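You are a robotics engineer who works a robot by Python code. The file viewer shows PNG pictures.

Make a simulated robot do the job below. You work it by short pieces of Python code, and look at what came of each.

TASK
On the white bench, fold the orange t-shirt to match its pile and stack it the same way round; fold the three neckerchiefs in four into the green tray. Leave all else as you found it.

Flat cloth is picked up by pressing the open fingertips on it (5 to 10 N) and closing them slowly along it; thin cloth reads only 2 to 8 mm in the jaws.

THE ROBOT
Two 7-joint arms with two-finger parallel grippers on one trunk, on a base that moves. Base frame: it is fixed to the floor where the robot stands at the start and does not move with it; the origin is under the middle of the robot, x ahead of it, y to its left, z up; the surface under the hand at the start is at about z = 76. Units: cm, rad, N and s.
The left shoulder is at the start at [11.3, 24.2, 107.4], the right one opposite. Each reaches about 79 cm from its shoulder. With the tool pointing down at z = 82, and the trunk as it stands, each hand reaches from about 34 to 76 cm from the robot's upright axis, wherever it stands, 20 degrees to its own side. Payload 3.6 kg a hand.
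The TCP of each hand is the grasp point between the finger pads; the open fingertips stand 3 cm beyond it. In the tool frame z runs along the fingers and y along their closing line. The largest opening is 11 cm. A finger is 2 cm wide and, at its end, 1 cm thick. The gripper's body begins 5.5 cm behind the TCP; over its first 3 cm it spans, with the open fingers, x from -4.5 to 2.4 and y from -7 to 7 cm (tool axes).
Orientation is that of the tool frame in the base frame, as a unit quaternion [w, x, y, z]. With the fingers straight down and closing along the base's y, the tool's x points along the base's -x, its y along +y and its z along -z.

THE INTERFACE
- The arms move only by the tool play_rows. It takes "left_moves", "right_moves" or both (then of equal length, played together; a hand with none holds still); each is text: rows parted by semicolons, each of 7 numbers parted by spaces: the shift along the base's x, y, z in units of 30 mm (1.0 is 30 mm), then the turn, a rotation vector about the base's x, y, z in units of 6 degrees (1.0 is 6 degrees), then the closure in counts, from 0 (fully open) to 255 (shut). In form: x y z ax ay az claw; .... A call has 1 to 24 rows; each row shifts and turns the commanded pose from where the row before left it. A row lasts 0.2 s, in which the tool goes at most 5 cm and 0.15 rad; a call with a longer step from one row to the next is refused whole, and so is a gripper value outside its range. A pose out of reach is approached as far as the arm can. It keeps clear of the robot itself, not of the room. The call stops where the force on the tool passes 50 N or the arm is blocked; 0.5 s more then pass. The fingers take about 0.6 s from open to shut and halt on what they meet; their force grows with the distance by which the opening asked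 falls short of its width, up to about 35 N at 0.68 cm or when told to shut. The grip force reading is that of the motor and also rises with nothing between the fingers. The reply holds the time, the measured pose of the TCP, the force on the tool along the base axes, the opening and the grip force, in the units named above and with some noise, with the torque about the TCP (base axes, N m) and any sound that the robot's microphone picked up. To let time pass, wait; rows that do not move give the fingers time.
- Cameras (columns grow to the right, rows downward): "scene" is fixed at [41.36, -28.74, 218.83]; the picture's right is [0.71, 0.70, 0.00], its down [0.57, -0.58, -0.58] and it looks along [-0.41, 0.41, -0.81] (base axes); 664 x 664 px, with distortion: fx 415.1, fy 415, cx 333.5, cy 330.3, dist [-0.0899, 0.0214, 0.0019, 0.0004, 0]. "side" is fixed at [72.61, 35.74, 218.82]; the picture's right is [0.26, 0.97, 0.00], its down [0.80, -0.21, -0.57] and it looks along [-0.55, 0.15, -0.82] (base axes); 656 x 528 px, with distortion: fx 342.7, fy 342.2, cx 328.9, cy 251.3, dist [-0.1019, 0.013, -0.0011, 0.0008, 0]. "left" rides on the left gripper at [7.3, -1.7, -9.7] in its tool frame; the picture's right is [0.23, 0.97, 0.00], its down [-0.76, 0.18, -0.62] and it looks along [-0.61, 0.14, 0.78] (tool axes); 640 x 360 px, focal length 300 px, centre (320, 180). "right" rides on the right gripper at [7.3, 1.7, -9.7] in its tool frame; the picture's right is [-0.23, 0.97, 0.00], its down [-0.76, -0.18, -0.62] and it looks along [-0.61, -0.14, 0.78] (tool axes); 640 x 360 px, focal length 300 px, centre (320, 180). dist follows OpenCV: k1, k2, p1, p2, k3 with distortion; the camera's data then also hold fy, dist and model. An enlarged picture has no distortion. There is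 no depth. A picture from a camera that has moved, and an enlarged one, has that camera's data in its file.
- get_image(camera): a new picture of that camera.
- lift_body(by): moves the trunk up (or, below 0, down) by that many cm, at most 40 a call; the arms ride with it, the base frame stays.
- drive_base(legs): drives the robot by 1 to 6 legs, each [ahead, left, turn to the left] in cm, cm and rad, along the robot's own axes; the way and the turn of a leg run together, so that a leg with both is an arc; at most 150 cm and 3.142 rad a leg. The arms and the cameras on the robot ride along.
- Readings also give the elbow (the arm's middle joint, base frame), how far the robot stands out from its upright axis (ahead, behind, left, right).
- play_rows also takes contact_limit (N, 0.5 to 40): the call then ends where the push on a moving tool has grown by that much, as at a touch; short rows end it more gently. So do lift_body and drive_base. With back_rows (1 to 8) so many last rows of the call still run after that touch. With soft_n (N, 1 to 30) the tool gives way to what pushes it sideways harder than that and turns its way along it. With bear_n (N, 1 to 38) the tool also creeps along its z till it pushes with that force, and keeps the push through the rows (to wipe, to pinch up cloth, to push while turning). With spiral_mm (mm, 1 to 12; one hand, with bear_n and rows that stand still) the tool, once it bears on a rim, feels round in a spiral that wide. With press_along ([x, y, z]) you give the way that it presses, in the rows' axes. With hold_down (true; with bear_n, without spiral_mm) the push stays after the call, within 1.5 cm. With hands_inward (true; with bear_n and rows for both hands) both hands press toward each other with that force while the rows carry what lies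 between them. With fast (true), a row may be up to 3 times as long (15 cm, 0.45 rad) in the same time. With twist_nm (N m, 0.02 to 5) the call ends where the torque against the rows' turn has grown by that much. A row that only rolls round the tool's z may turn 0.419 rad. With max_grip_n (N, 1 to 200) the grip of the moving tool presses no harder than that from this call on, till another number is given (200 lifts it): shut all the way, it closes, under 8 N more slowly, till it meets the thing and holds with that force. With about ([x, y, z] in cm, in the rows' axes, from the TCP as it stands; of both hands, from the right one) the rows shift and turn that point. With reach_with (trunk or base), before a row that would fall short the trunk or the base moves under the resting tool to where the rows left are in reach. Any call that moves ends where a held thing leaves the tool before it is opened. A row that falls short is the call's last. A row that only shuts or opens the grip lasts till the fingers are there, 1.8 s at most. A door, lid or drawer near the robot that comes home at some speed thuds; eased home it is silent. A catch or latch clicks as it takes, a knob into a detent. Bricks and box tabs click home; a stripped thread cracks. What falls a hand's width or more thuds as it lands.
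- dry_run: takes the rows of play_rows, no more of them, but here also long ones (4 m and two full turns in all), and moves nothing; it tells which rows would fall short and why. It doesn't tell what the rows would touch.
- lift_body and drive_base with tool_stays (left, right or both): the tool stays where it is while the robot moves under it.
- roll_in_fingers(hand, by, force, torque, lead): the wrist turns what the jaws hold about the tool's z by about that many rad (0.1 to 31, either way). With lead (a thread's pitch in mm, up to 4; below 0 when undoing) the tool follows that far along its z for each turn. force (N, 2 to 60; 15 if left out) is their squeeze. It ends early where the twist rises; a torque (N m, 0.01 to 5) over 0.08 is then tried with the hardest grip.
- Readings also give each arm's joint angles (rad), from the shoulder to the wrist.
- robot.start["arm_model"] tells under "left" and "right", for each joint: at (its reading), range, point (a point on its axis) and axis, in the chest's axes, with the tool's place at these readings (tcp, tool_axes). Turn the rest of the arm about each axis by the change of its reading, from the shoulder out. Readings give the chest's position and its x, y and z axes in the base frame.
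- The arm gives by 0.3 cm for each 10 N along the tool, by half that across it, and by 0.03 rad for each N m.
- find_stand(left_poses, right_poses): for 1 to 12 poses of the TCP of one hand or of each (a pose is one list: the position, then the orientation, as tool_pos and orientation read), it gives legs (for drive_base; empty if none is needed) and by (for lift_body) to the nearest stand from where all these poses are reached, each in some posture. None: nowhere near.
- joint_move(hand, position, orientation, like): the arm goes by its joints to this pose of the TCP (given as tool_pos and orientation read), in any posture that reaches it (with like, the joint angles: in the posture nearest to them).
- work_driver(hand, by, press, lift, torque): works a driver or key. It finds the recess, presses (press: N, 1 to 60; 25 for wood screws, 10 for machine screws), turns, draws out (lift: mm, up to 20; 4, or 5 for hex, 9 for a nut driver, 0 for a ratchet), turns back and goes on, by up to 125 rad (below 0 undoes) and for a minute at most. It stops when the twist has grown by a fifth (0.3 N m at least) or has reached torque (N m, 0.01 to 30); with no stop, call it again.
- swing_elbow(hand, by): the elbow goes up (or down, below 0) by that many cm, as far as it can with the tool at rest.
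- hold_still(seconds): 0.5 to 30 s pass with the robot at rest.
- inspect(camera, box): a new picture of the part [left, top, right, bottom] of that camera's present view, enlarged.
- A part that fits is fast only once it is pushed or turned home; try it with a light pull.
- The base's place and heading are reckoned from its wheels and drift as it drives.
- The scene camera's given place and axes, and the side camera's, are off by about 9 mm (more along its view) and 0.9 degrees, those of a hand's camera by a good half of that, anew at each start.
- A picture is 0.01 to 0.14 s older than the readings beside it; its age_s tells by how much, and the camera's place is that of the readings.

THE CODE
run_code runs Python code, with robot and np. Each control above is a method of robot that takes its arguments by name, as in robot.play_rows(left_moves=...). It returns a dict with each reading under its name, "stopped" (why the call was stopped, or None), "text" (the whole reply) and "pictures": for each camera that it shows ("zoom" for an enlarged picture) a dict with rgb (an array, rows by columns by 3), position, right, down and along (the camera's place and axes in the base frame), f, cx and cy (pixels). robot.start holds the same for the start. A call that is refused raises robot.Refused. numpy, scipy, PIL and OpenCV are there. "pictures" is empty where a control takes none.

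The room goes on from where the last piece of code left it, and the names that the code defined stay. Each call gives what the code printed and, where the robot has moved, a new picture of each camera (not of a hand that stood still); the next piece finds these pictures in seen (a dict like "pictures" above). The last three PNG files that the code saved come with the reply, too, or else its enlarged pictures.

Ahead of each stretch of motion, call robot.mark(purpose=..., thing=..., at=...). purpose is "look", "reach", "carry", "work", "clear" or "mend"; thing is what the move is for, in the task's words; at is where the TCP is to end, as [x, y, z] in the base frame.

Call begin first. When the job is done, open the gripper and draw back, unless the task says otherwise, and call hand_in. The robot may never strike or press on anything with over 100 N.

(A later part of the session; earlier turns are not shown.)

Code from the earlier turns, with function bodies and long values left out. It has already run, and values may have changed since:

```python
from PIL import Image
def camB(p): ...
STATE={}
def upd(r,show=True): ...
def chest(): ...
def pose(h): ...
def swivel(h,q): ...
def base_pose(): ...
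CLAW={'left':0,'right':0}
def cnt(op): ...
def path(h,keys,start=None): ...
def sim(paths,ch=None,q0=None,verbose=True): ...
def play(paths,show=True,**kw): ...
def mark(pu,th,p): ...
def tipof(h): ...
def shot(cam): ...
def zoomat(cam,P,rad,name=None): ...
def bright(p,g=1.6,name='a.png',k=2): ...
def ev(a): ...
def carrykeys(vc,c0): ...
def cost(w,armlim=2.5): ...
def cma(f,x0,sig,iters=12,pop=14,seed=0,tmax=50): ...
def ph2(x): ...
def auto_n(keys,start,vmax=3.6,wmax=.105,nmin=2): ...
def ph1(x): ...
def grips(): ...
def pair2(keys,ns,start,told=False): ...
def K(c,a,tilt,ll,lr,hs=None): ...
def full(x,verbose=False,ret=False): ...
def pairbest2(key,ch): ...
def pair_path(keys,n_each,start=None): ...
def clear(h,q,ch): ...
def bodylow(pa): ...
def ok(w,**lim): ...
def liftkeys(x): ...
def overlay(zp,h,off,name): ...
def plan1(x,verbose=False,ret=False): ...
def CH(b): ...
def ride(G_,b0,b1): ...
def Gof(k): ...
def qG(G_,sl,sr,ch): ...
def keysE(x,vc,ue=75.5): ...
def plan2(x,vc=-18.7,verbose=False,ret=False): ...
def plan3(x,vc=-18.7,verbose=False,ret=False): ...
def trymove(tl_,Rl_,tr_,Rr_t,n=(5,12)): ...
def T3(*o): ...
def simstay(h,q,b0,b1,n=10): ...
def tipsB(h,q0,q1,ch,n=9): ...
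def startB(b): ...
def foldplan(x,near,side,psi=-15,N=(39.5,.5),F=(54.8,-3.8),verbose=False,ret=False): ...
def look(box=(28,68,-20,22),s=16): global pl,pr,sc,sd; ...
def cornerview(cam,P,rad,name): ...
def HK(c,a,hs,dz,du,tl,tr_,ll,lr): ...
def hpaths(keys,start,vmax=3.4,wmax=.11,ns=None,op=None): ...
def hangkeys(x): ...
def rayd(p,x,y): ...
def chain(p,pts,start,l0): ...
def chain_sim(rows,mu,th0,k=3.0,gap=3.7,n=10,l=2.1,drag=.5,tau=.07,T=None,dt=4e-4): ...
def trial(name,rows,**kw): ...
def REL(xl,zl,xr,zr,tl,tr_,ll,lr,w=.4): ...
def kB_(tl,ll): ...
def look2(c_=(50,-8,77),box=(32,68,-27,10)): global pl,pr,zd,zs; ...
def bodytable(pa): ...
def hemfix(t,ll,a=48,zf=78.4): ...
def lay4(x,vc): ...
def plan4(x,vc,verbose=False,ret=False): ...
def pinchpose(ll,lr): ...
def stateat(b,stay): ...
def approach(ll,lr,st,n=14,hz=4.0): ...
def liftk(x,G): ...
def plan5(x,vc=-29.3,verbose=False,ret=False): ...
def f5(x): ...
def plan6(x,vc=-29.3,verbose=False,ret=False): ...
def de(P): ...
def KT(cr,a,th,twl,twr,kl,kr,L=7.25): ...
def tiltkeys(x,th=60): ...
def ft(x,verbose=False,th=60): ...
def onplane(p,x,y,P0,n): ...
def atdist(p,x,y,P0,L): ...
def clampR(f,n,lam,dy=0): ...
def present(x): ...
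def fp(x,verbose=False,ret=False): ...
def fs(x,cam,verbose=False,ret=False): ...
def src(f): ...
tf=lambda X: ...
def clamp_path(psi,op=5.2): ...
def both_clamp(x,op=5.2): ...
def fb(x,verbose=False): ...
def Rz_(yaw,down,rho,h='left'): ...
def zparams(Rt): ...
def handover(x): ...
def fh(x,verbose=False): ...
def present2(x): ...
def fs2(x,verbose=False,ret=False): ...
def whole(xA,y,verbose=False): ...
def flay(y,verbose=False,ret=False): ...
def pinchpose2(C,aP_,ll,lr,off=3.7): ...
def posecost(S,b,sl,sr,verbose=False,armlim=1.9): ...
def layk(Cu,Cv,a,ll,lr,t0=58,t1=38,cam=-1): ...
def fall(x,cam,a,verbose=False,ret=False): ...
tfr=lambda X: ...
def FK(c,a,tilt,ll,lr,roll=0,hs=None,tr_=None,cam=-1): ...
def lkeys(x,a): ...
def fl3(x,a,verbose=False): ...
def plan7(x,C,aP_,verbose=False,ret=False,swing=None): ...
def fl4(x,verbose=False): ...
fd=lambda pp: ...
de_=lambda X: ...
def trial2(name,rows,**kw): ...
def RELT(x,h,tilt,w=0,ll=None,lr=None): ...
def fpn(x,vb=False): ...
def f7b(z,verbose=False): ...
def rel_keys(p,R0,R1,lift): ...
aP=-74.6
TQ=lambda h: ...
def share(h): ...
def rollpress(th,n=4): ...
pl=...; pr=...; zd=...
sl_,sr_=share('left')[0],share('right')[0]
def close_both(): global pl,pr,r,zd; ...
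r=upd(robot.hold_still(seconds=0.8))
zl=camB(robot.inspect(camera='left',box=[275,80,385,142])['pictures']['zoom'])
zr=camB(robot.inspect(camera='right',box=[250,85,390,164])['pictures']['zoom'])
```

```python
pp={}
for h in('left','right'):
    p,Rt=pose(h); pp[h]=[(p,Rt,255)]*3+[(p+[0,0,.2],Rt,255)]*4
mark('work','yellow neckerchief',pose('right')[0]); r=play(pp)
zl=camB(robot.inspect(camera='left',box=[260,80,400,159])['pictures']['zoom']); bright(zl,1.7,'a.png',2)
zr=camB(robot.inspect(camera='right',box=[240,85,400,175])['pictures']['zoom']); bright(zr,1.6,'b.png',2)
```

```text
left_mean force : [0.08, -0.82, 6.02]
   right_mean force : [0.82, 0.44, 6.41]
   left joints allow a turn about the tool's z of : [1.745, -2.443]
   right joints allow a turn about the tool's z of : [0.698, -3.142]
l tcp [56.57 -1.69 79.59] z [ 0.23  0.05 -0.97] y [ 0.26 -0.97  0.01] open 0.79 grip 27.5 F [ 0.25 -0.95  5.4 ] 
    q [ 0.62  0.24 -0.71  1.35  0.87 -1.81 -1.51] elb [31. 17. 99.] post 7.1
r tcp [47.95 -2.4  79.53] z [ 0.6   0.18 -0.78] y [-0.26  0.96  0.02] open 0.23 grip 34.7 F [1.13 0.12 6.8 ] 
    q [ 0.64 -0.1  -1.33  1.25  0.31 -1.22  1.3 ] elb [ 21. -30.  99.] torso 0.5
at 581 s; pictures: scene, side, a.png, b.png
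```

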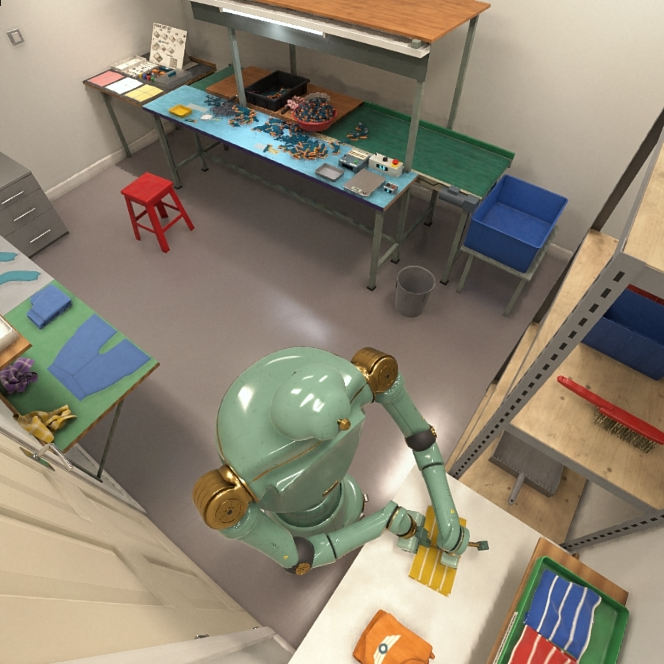

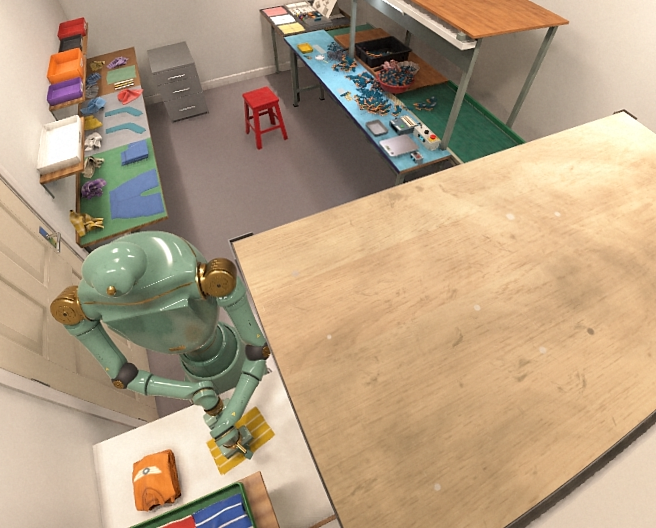

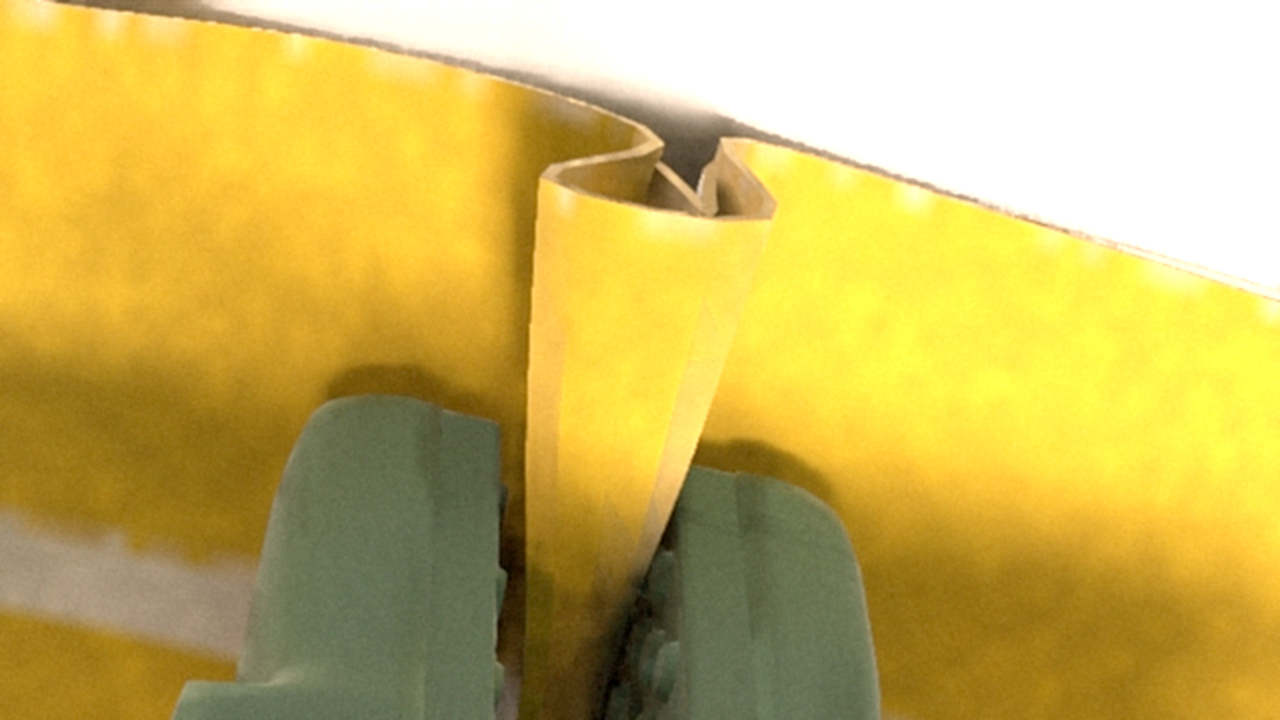

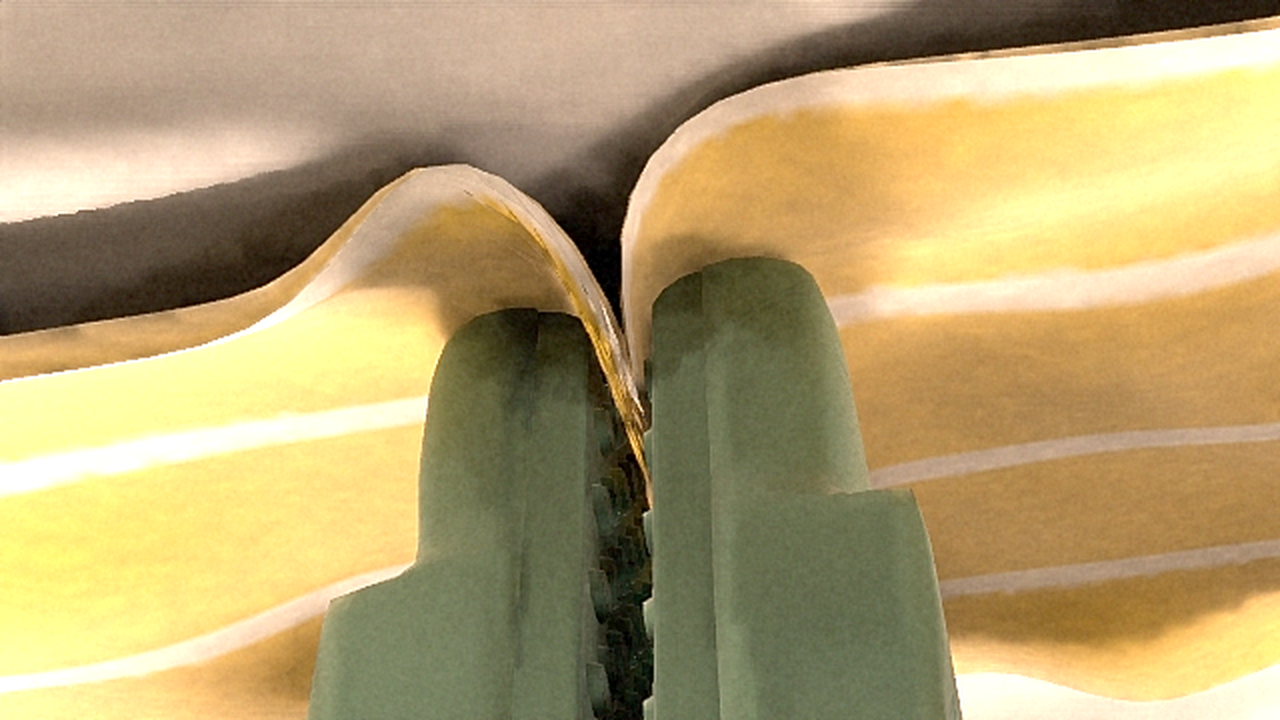

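```python
pp={h:path(h,[(3,pose(h)[0]+[0,0,.6],None,0),(5,pose(h)[0]+[0,0,3.2],None,0)]) for h in('left','right')}; Q,w=sim(pp)
mark('work','yellow neckerchief',pp['right'][-1][0]); r=play(pp)
zl=camB(robot.inspect(camera='left',box=[200,10,460,156])['pictures']['zoom']); bright(zl,1.5,'a.png',2)
bright(shot('right'),1.4,'b.png',2); zd=zoomat('side',[53,-1,77],13); bright(zd,1.1,'d.png',2)
```

```text
sim 8 rows {'r.table': (4.89, 1), 'r.torso': (0.53, 1), 'arms': (2.41, 8)}
    left [ 0.62  0.24 -0.67  1.44  0.93 -1.95 -1.46] sw 30
    right [ 0.65 -0.09 -1.29  1.36  0.37 -1.35  1.3 ] sw 26
   left joints allow a turn about the tool's z of : [1.745, -2.269]
   right joints allow a turn about the tool's z of : [0.698, -3.142]
l tcp [56.59 -1.58 82.52] z [ 0.22  0.06 -0.97] y [ 0.26 -0.97  0.  ] open 0.72 grip 24.6 F [-1.34 -0.8  -0.2 ] 
    q [ 0.62  0.24 -0.67  1.44  0.94 -1.95 -1.46] elb [31. 17. 99.] post 6.8
r tcp [48.01 -2.5  82.42] z [ 0.6   0.18 -0.78] y [-0.27  0.96  0.01] open 0.23 grip 35.1 F [2.   0.49 0.  ] 
    q [ 0.64 -0.09 -1.28  1.35  0.37 -1.34  1.28] elb [ 21. -30.  99.] torso 0.8
at 583 s; pictures: scene, right, left, side, a.png, b.png, d.png
```

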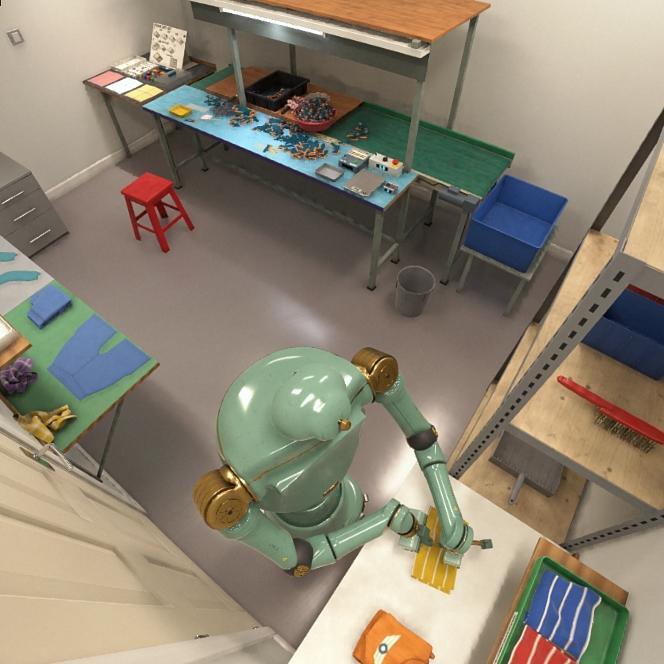

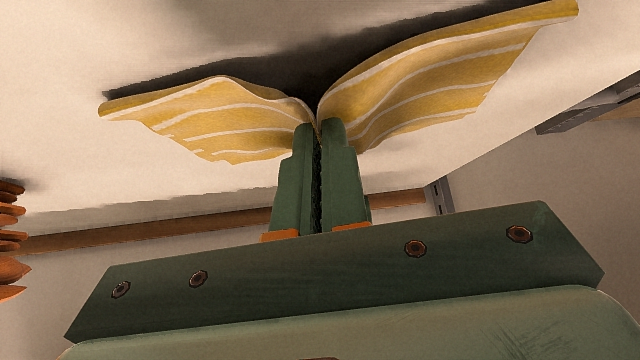

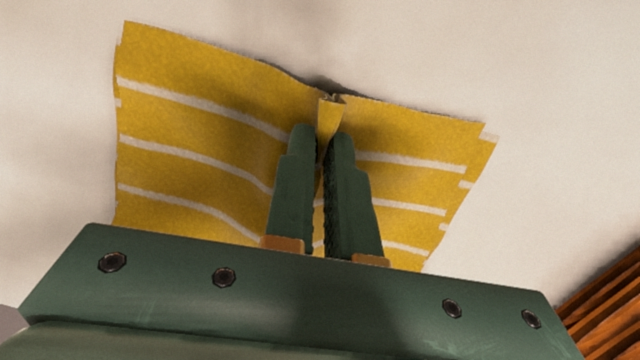

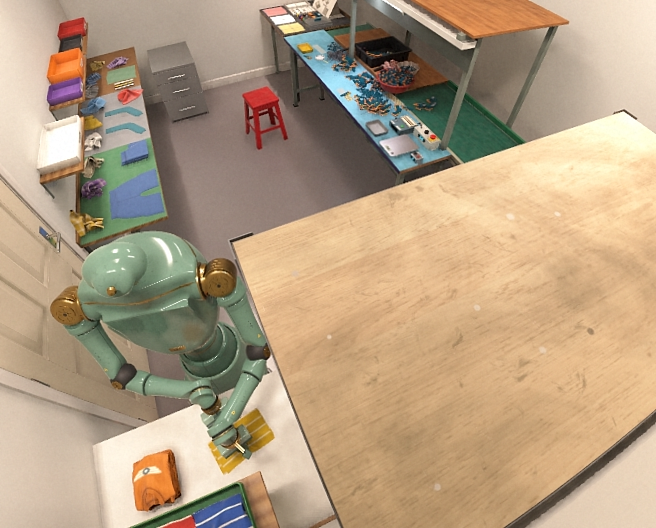

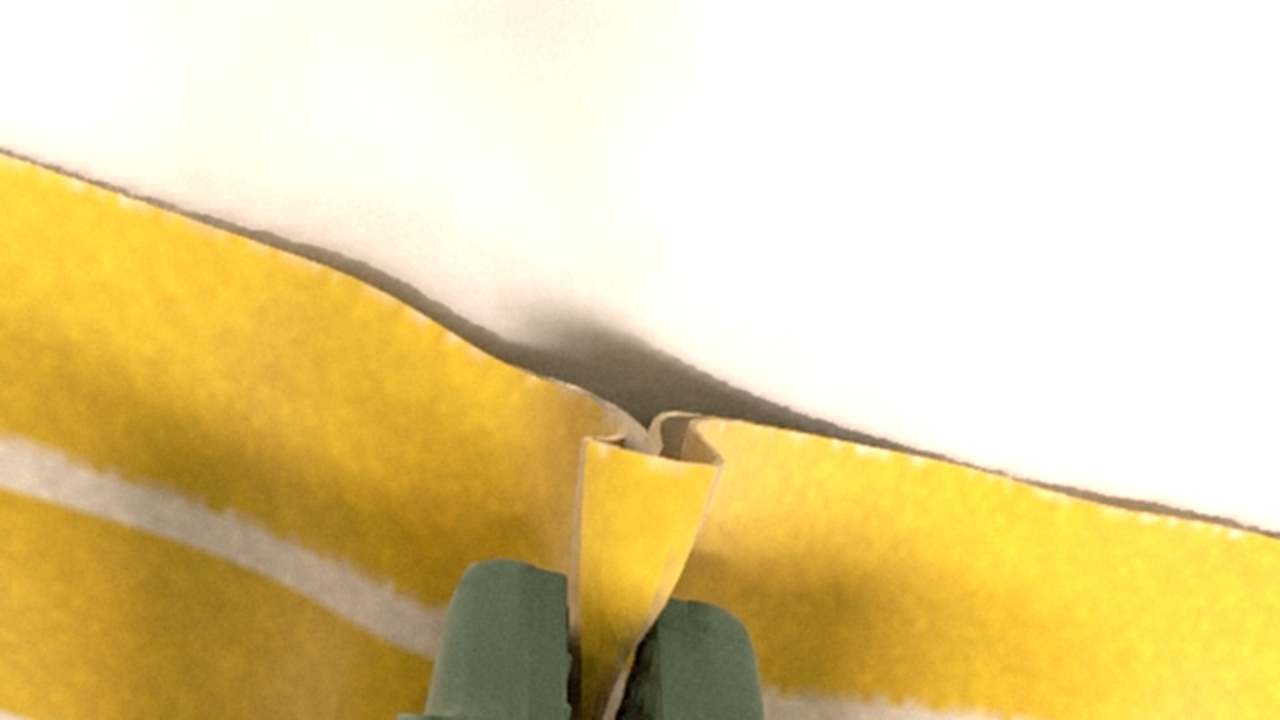

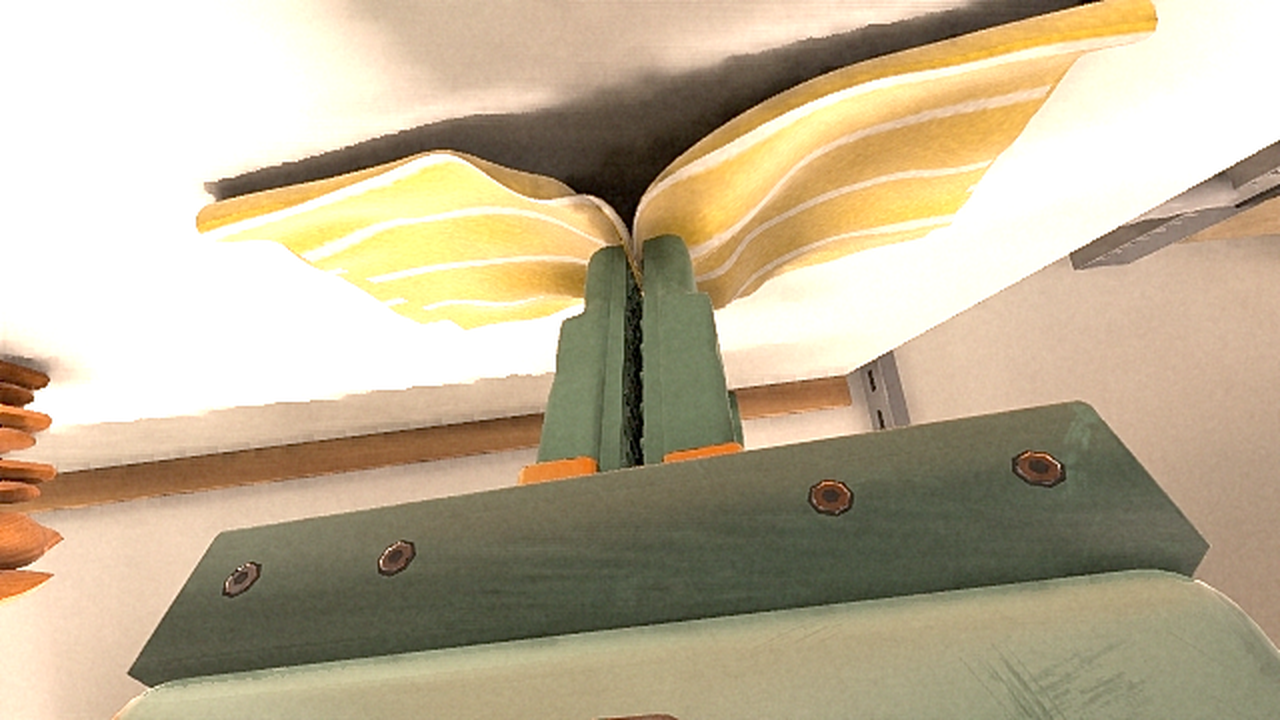

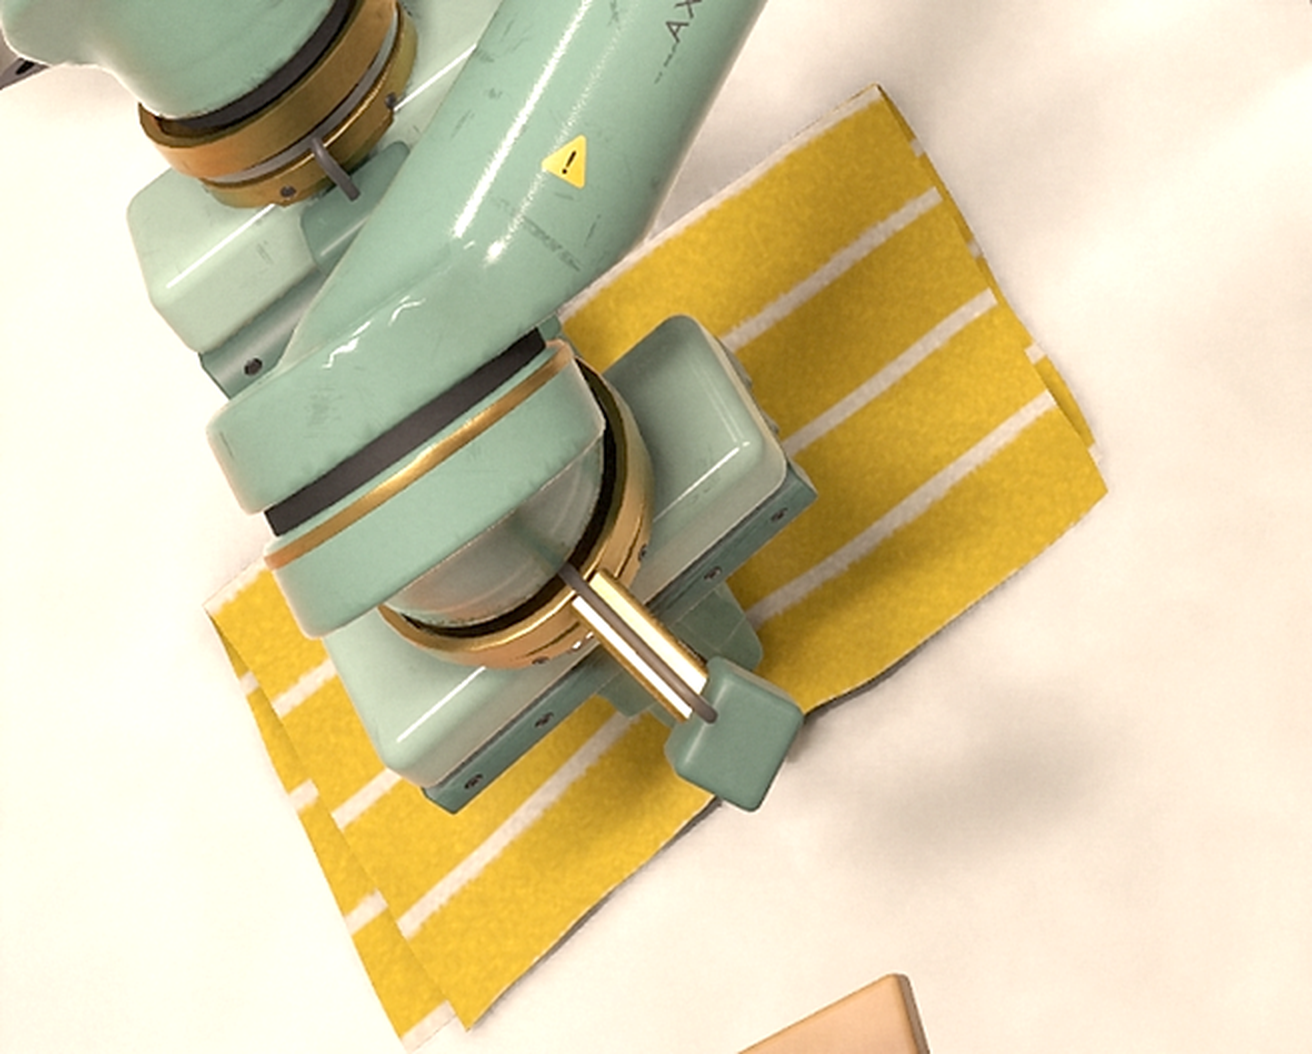

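```python
def ridgeshot(): return camB(robot.inspect(camera='left',box=[290,75,370,120])['pictures']['zoom'])['rgb']
a0=ridgeshot(); e0=robot.inspect(camera='left',box=[440,105,520,150])['pictures']['zoom']['rgb']
r=upd(robot.hold_still(seconds=2.0)); a1=ridgeshot(); e1=robot.inspect(camera='left',box=[440,105,520,150])['pictures']['zoom']['rgb']
im=np.vstack([np.hstack([a0,a1]),np.hstack([e0,e1])]); Image.fromarray((np.clip(im/255*1.35,0,1)**.8*255).astype(np.uint8)).save('a.png')
```

```text
left_mean force : [-1.23, -1.03, -0.27]
   right_mean force : [1.9, 0.96, 0.03]
l tcp [56.6  -1.59 82.49] z [ 0.22  0.06 -0.97] y [ 0.26 -0.97  0.  ] open 0.72 grip 25.1 F [-1.34 -0.8  -0.3 ] 
    q [ 0.62  0.24 -0.67  1.44  0.94 -1.95 -1.46] elb [31. 17. 99.] post 6.9
r tcp [48.   -2.48 82.39] z [ 0.6   0.18 -0.78] y [-0.27  0.96  0.01] open 0.23 grip 34.8 F [2.02 0.59 0.  ] 
    q [ 0.64 -0.09 -1.28  1.35  0.37 -1.34  1.28] elb [ 21. -30.  99.] torso 0.8
at 585 s; pictures: scene, side, a.png
```

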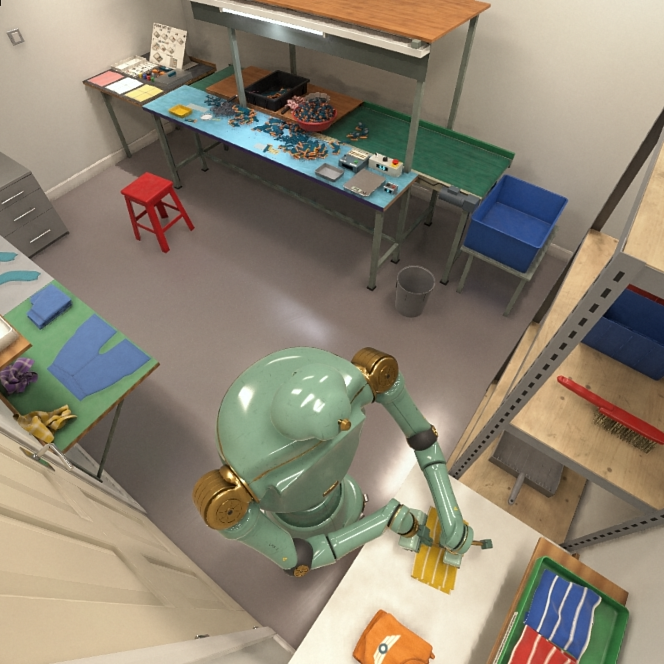

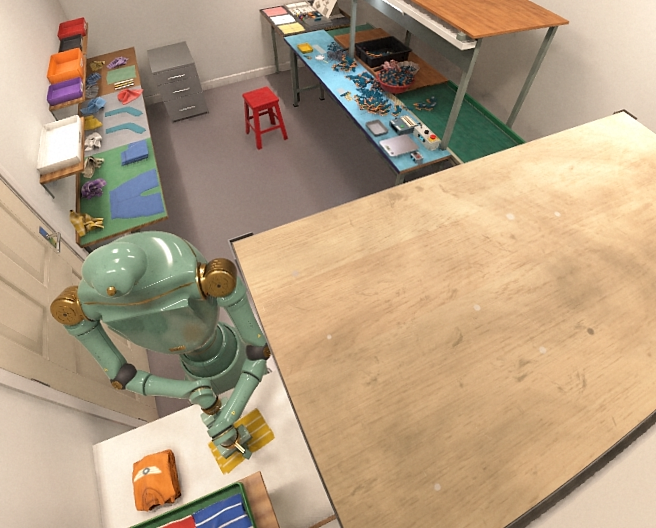

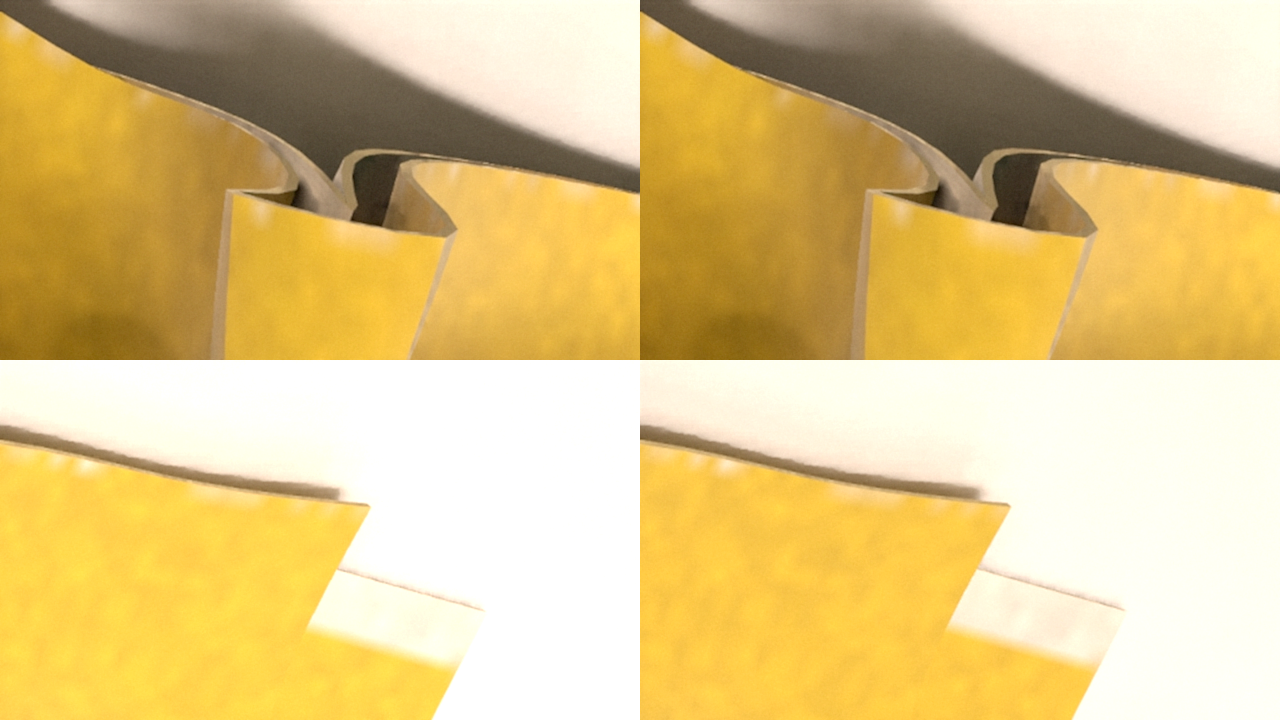

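```python
DEP={'left':1.0,'right':0.6}; G=grips(); HS0=np.linalg.norm(G[0]-G[1])/2; print(G[0],G[1],HS0); b1=base_pose(); ch1=chest(); Qn={h:np.array(STATE[h+'_joint angles']) for h in('left','right')}
def hsof(ll,lr):
    th=np.radians((abs(ll-13.2)+abs(lr-38.5))/2); return HS0-.08-.75*np.sin(th)
def KK(c,a,tilt,ll,lr): return K(c,a,tilt,ll,lr,hsof(ll,lr))
def lift8(x):
    a1,u2,v2,a2,t2,l2,r2=x; c=(G[0]+G[1])/2
    return [KK([c[0],c[1],88],a1,0,13.2*.8+l2*.2,38.5*.8+r2*.2),KK([(c[0]+u2)/2-.5,(c[1]+v2)/2,95.5],(a1+a2)/2,t2*.35,(13.2+l2)/2,(38.5+r2)/2),KK([u2,v2,101.5],a2,t2,l2,r2)]
def lay8(y,vc):
    bu,bv,bpsi,v1,a,l1,r1,l2,r2,t1,l0,r0,a0,u1=y
    return [KK([u1,v1,128.6],a0,78,l0,r0),KK([73,(v1+vc)/2,129.6],(a+a0)/2,78,(l0+l1)/2,(r0+r1)/2),KK([83.5,vc,126],a,t1,l1,r1),KK([84.7,vc,124],a,t1-4,l1,r1),KK([83.3,vc,121.3],a,57,l1,r1),
            KK([78.9,vc,117.3],a*.6,36,(l1+l2)/2,(r1+r2)/2),KK([76.6,vc,115.3],a*.4,31,l2,r2),KK([73.6,vc,114.2],a*.3,25,l2,r2)]
def plan8(x,vc=-29.8,verbose=False,ret=False,swing=True):
    k1=lift8(x[:7]); pp=pair2(k1,auto_n(k1,G,vmax=7.,wmax=.25),G); Q,w=sim(pp,ch=ch1,q0=Qn,verbose=verbose)
    if swing:
        q=qG(Gof(k1[-1]),20,x[21],ch1)['right']
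        if q is None: return 1e4
        Q=dict(Q); Q['right']=q
    y=x[7:21]; b2=(y[0],y[1],y[2]/100); G2=ride(Gof(k1[-1]),b1,b2); kE=lay8(y,vc); kk=[kE[i] for i in(0,1,2,4,5,7)]; p2=pair2(kk,auto_n(kk,G2,vmax=7.,wmax=.28,nmin=1),G2); Q2,w2=sim(p2,ch=CH(b2),q0=Q,verbose=verbose)
    if ret: return k1,kE,b2,G2,Q,Q2
    w2=dict(w2); w=dict(w); c=(G2[0]+G2[1])/2
    for h in 'lr': w2[h+'.shelf']=(w2[h+'.shelf'][0]+.5,0); w[h+'.table']=(9,0)
    w['r.torso']=(w['r.torso'][0]+.6,0)
    reg=max(0,y[0]-11.5)**2+.02*y[4]**2+max(0,-18-y[1])**2+.002*(y[0]-6)**2+.002*((y[5]-13)**2+(y[7]-13)**2+(y[6]-38)**2+(y[8]-38)**2)*.5+.0003*((y[10]-13)**2+(y[11]-38)**2+(x[5]-13)**2+(x[6]-38)**2)+max(0,y[13]-62.5)**2+.003*y[12]**2+.01*max(0,72-y[9])**2+.01*max(0,y[9]-80)**2
    reg+=.002*(x[0]-aP-8)**2+.002*(x[4]-70)**2+.3*max(0,c[0]-62)**2+.01*max(0,abs(c[1]-y[3])-4)**2+.004*max(0,y[3]+19)**2
    return cost(w,armlim=1.8)+cost(w2,armlim=1.8)+reg+max(0,1.8-min(bodylow(p2['left'][-4:]),bodylow(p2['right'][-4:])))**2*3
x0=np.r_[-62,56,-5,0,67,0,30, 7.5,-14,-16,-18,-2,-16,14,-14,15,78,-6,22,0,61.5, 10]; print(plan8(x0,verbose=True))
sg8=np.r_[5,2,2,5,4,4,4, 1.5,2,4,2,2,4,4,4,4,2,4,4,3,1, 10]
best,m,s=cma(plan8,x0,sg8,iters=60,pop=20,tmax=150); X8=best[1].copy(); print(round(best[0],2),X8); plan8(X8,verbose=True)
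```

```text
[57.04 -0.28 80.54] [49.44 -2.06 80.52] 3.9052183125078956
sim 9 rows {'l.camarm': (3.54, 9), 'l.turn': (-0.07, 9), 'r.wall': (4.24, 9), 'r.torso': (2.12, 1), 'r.camarm': (3.7, 5), 'r.turn': (-0.07, 9), 'arms': (2.49, 2)}
    left [ 0.31  0.28 -0.64  2.21  0.01 -1.7  -0.25] sw 18
    right [ 1.09  0.37 -1.44  1.85  0.27 -0.91 -0.02] sw 63
sim 14 rows {'l.shelf': (3.08, 14), 'l.torso': (2.41, 4), 'l.camarm': (3.25, 14), 'l.jl': (0.1, 14), 'l.step': (-3.03, 3), 'l.turn': (-0.04, 14), 'r.shelf': (3.49, 14), 'r.torso': (1.68, 2), 'r.camarm': (4.5, 14), 'r.step': (-3.02, 3), 'r.turn': (-0.04, 14), 'arms': (2.17, 14)}
    left [ 1.41 -0.3  -0.31  0.82  0.86 -1.99 -0.33] sw 9
    right [ 1.36 -0.13 -0.1   0.94  1.08 -2.18 -0.72] sw 2
4.4584382555097415
1.81 [-65.32  56.24  -5.45 -11.3   62.01   9.09  35.27   6.86 -18.06 -14.34 -18.32  -2.39  -5.23  25.26 -13.88  26.94  74.66   7.62  30.69   0.31  61.82   7.75]
sim 9 rows {'l.camarm': (3.56, 9), 'l.turn': (-0.06, 6), 'r.wall': (4.8, 9), 'r.torso': (1.83, 1), 'r.camarm': (3.67, 5), 'r.turn': (-0.06, 6), 'arms': (2.42, 9)}
    left [ 0.38  0.27 -0.61  2.18  0.16 -1.79 -0.33] sw 20
    right [ 1.1   0.35 -1.45  1.89  0.33 -1.09  0.15] sw 62
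sim 13 rows {'l.shelf': (3.08, 13), 'l.torso': (2.63, 3), 'l.camarm': (3.27, 13), 'l.jl': (0.14, 13), 'l.step': (-4.34, 3), 'l.turn': (-0.05, 13), 'r.wall': (4.41, 7), 'r.shelf': (2.78, 13), 'r.torso': (1.93, 1), 'r.camarm': (4.65, 13), 'r.step': (-4.35, 3), 'r.turn': (-0.04, 13), 'arms': (1.76, 4)}
    left [ 1.36 -0.27 -0.24  0.92  0.87 -2.09 -0.36] sw 5
    right [ 1.37 -0.06 -0.22  0.88  1.32 -2.02 -0.76] sw 10
at 585 s; pictures: none, as the robot has not moved
```

```python
k1,kE,b2,G2,_,_=plan8(X8,ret=True); n1=auto_n(k1,G,vmax=2.2,wmax=.1); print(n1)
Q,w=sim(pair2(k1,n1,G)); pt=pair2(k1,n1,G,told=True); k=n1[0]+2
if ok(w):
    mark('work','yellow neckerchief',pt['right'][k][0]); r=play({h:pa[:k+1] for h,pa in pt.items()})
    zd=zoomat('side',[53,-1,84],12); bright(zd,1.15,'d.png',2); bright(shot('left'),1.4,'a.png',2); bright(shot('right'),1.4,'b.png',2)
```

```text
[4, 7, 9]
sim 20 rows {'l.camarm': (3.55, 20), 'r.wall': (4.74, 20), 'r.torso': (1.3, 1), 'r.camarm': (3.69, 11), 'arms': (2.42, 20)}
    left [ 0.38  0.27 -0.62  2.18  0.17 -1.79 -0.33] sw 20
    right [ 1.11  0.35 -1.46  1.89  0.33 -1.09  0.17] sw 63
   left joints allow a turn about the tool's z of : [2.269, -1.745]
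   right joints allow a turn about the tool's z of : [1.222, -3.142]
l tcp [56.11 -0.74 92.46] z [ 0.25  0.03 -0.97] y [ 0.53 -0.84  0.11] open 0.68 grip 22.9 F [-0.31 -0.66 -0.3 ] 
    q [ 0.6   0.16 -0.44  1.72  1.15 -2.47 -0.97] elb [31. 15. 99.] camarm 5.5
r tcp [48.74 -4.12 92.49] z [ 0.57  0.26 -0.78] y [-0.53  0.84 -0.11] open 0.22 grip 34.6 F [ 1.17  0.32 -0.8 ] 
    q [ 0.79  0.01 -1.22  1.66  0.71 -1.59  1.02] elb [ 25. -34. 102.] torso 3.9
at 589 s; pictures: scene, right, left, side, d.png, a.png, b.png
```

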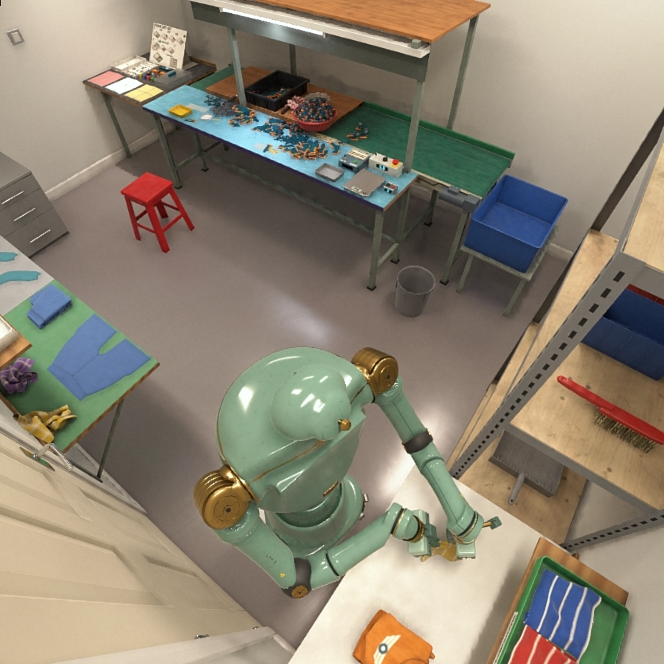

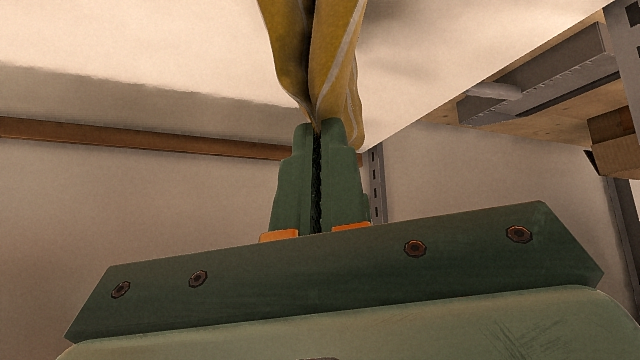

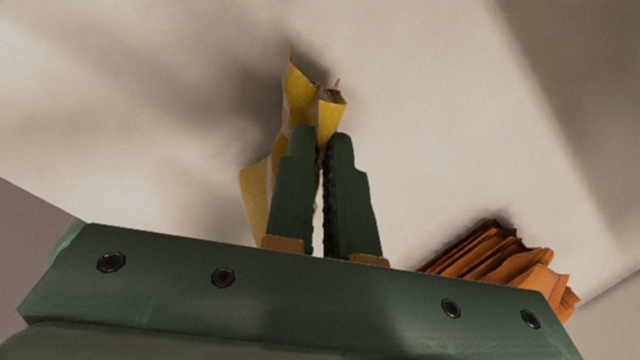

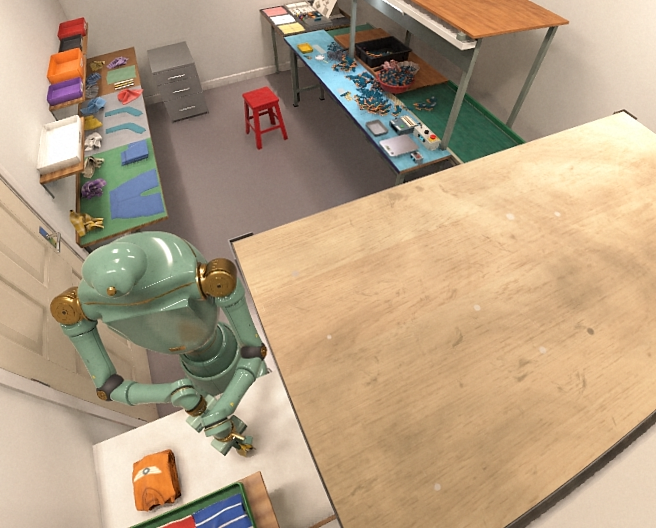

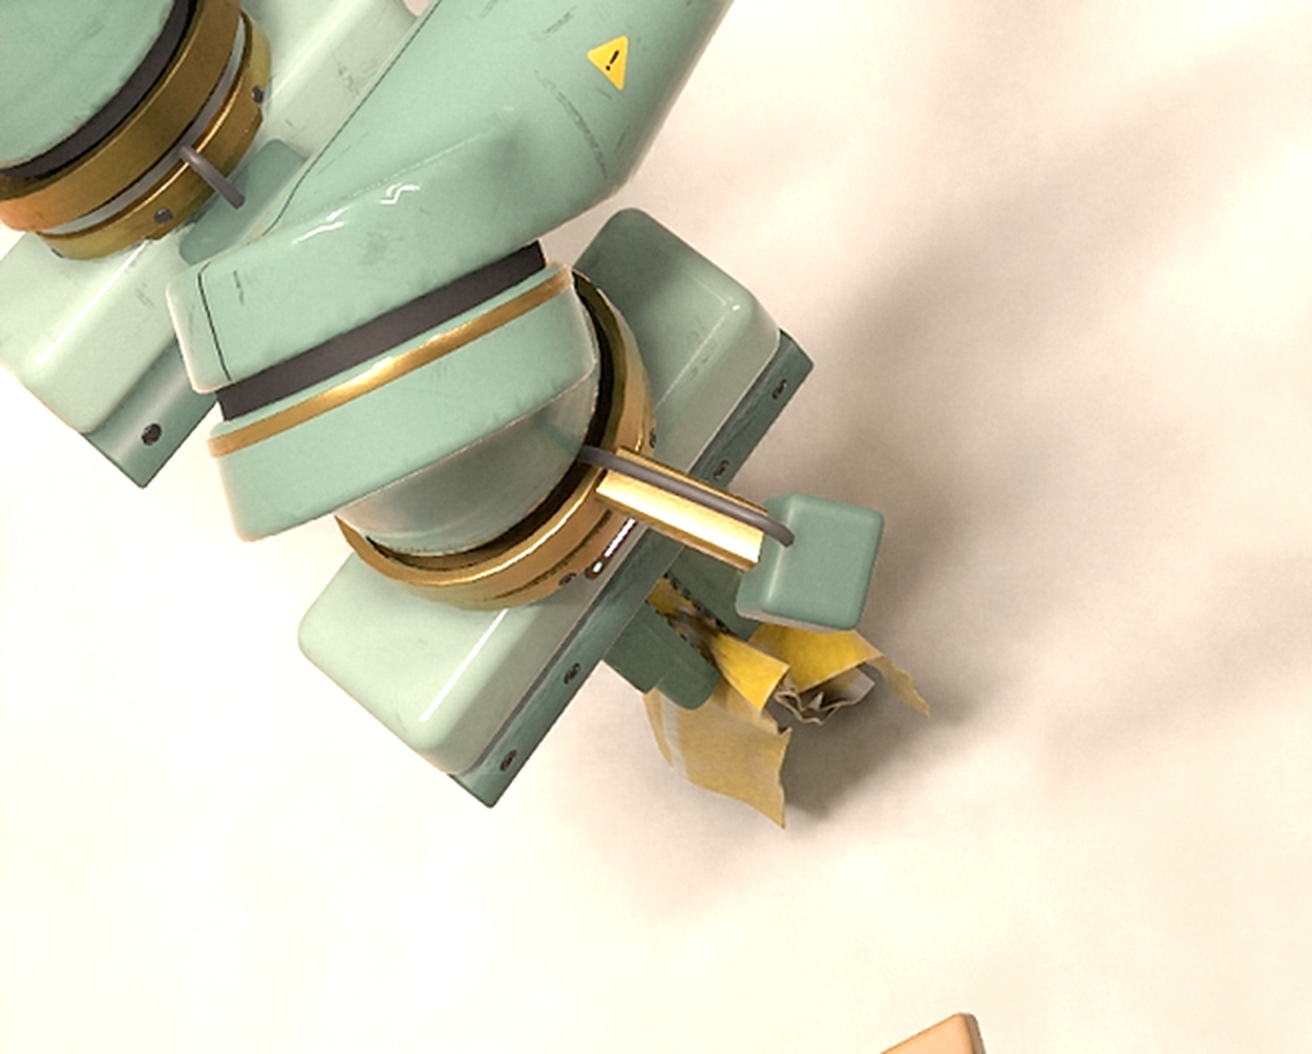

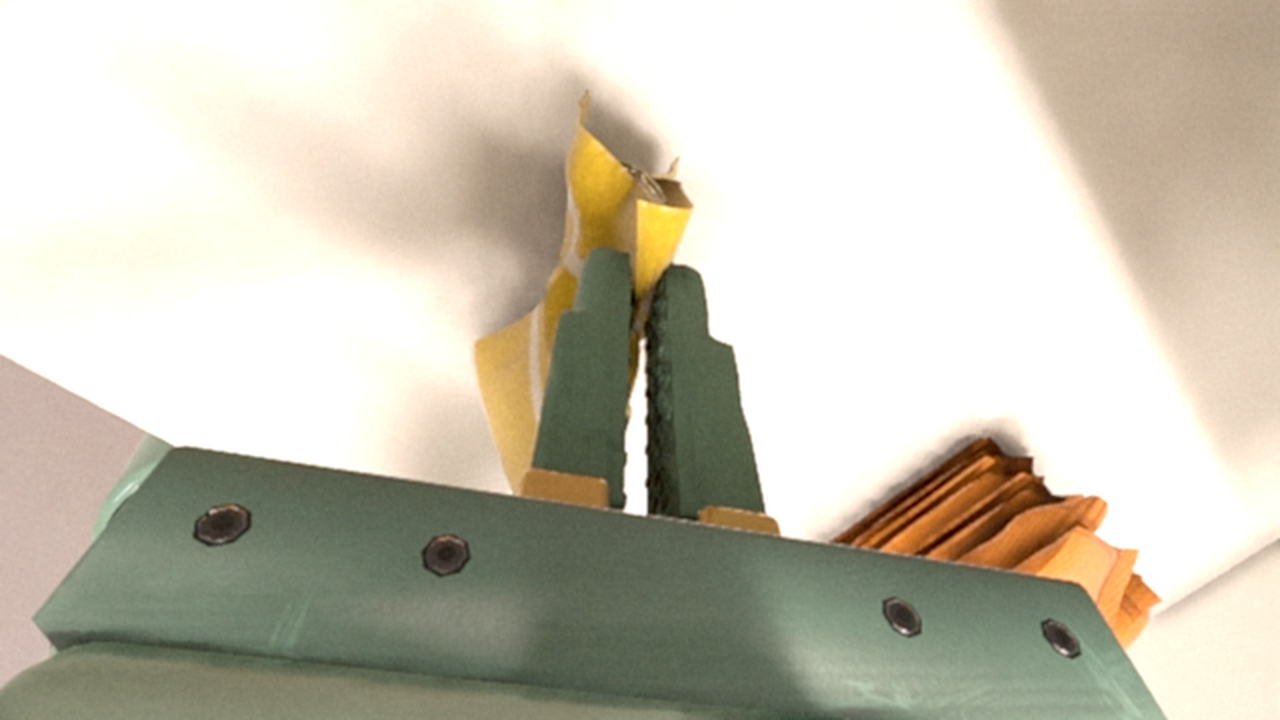

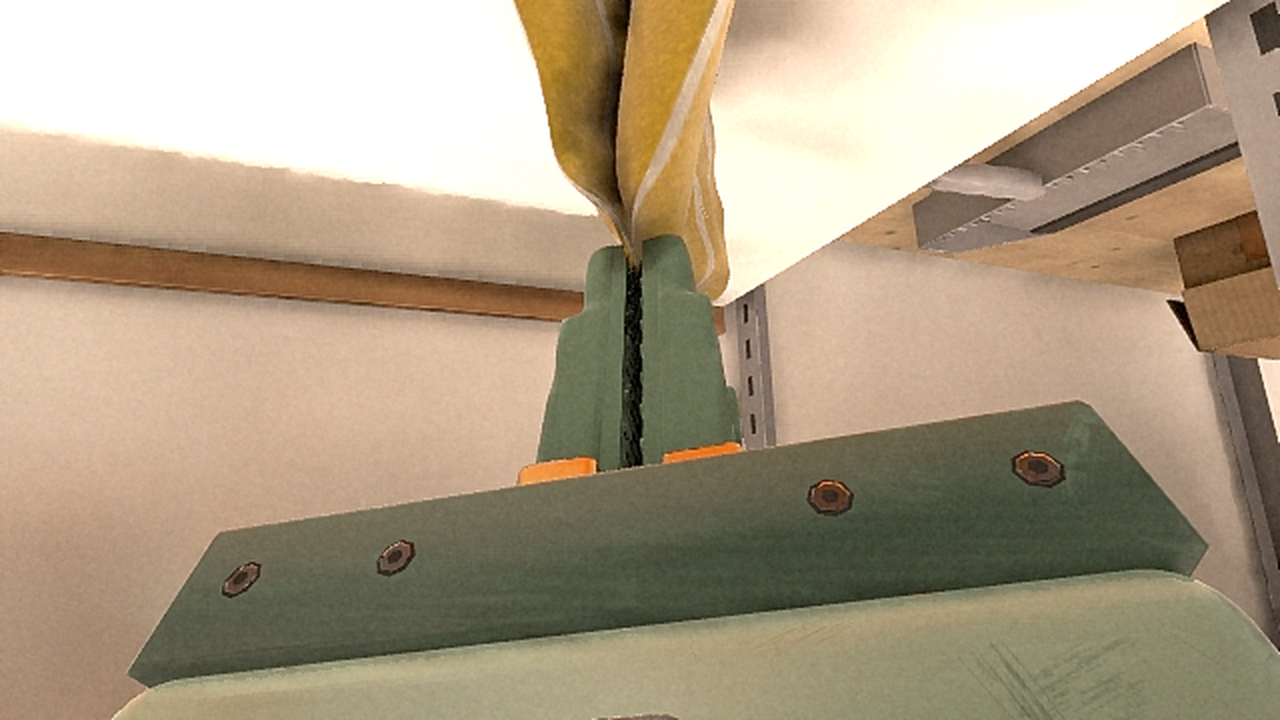

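```python
mark('carry','yellow neckerchief',pt['right'][-1][0]); r=play({h:pa[k:] for h,pa in pt.items()})
c_=(tipof('left')+tipof('right'))/2-[0,0,5]; zd=zoomat('side',c_,11); bright(zd,1.15,'d.png',2); zs=zoomat('scene',c_,11); bright(zs,1.1,'s.png',2); pl=shot('left'); pr=shot('right')
Image.fromarray((np.clip(np.vstack([pl['rgb'],pr['rgb']])/255*1.5,0,1)**.8*255).astype(np.uint8)).resize((1120,1260),Image.LANCZOS).save('h.png')
print([round(swivel(h,np.array(STATE[h+'_joint angles']))) for h in('left','right')])
```

```text
left joints allow a turn about the tool's z of : [4.363, -1.222]
   right joints allow a turn about the tool's z of : [2.618, -4.538]
l tcp [ 55.19  -2.95 102.39] z [ 0.89 -0.01 -0.46] y [ 0.46 -0.09  0.88] open 0.27 grip 9.3 F [ 1.04 -1.08  0.  ] 
    q [ 0.4   0.24 -0.65  2.16  0.14 -1.81 -0.31] elb [25. 18. 96.] camarm 3.5
r tcp [ 53.51 -10.15 102.5 ] z [ 0.82  0.43 -0.38] y [-0.46  0.09 -0.88] open 0.23 grip 34.9 F [ 0.23  0.77 -0.1 ] 
    q [ 1.11  0.35 -1.46  1.89  0.34 -1.09  0.17] elb [ 28. -45. 109.] wall 4.7
[19, 63]
at 593 s; pictures: scene, right, left, side, d.png, s.png, h.png
```

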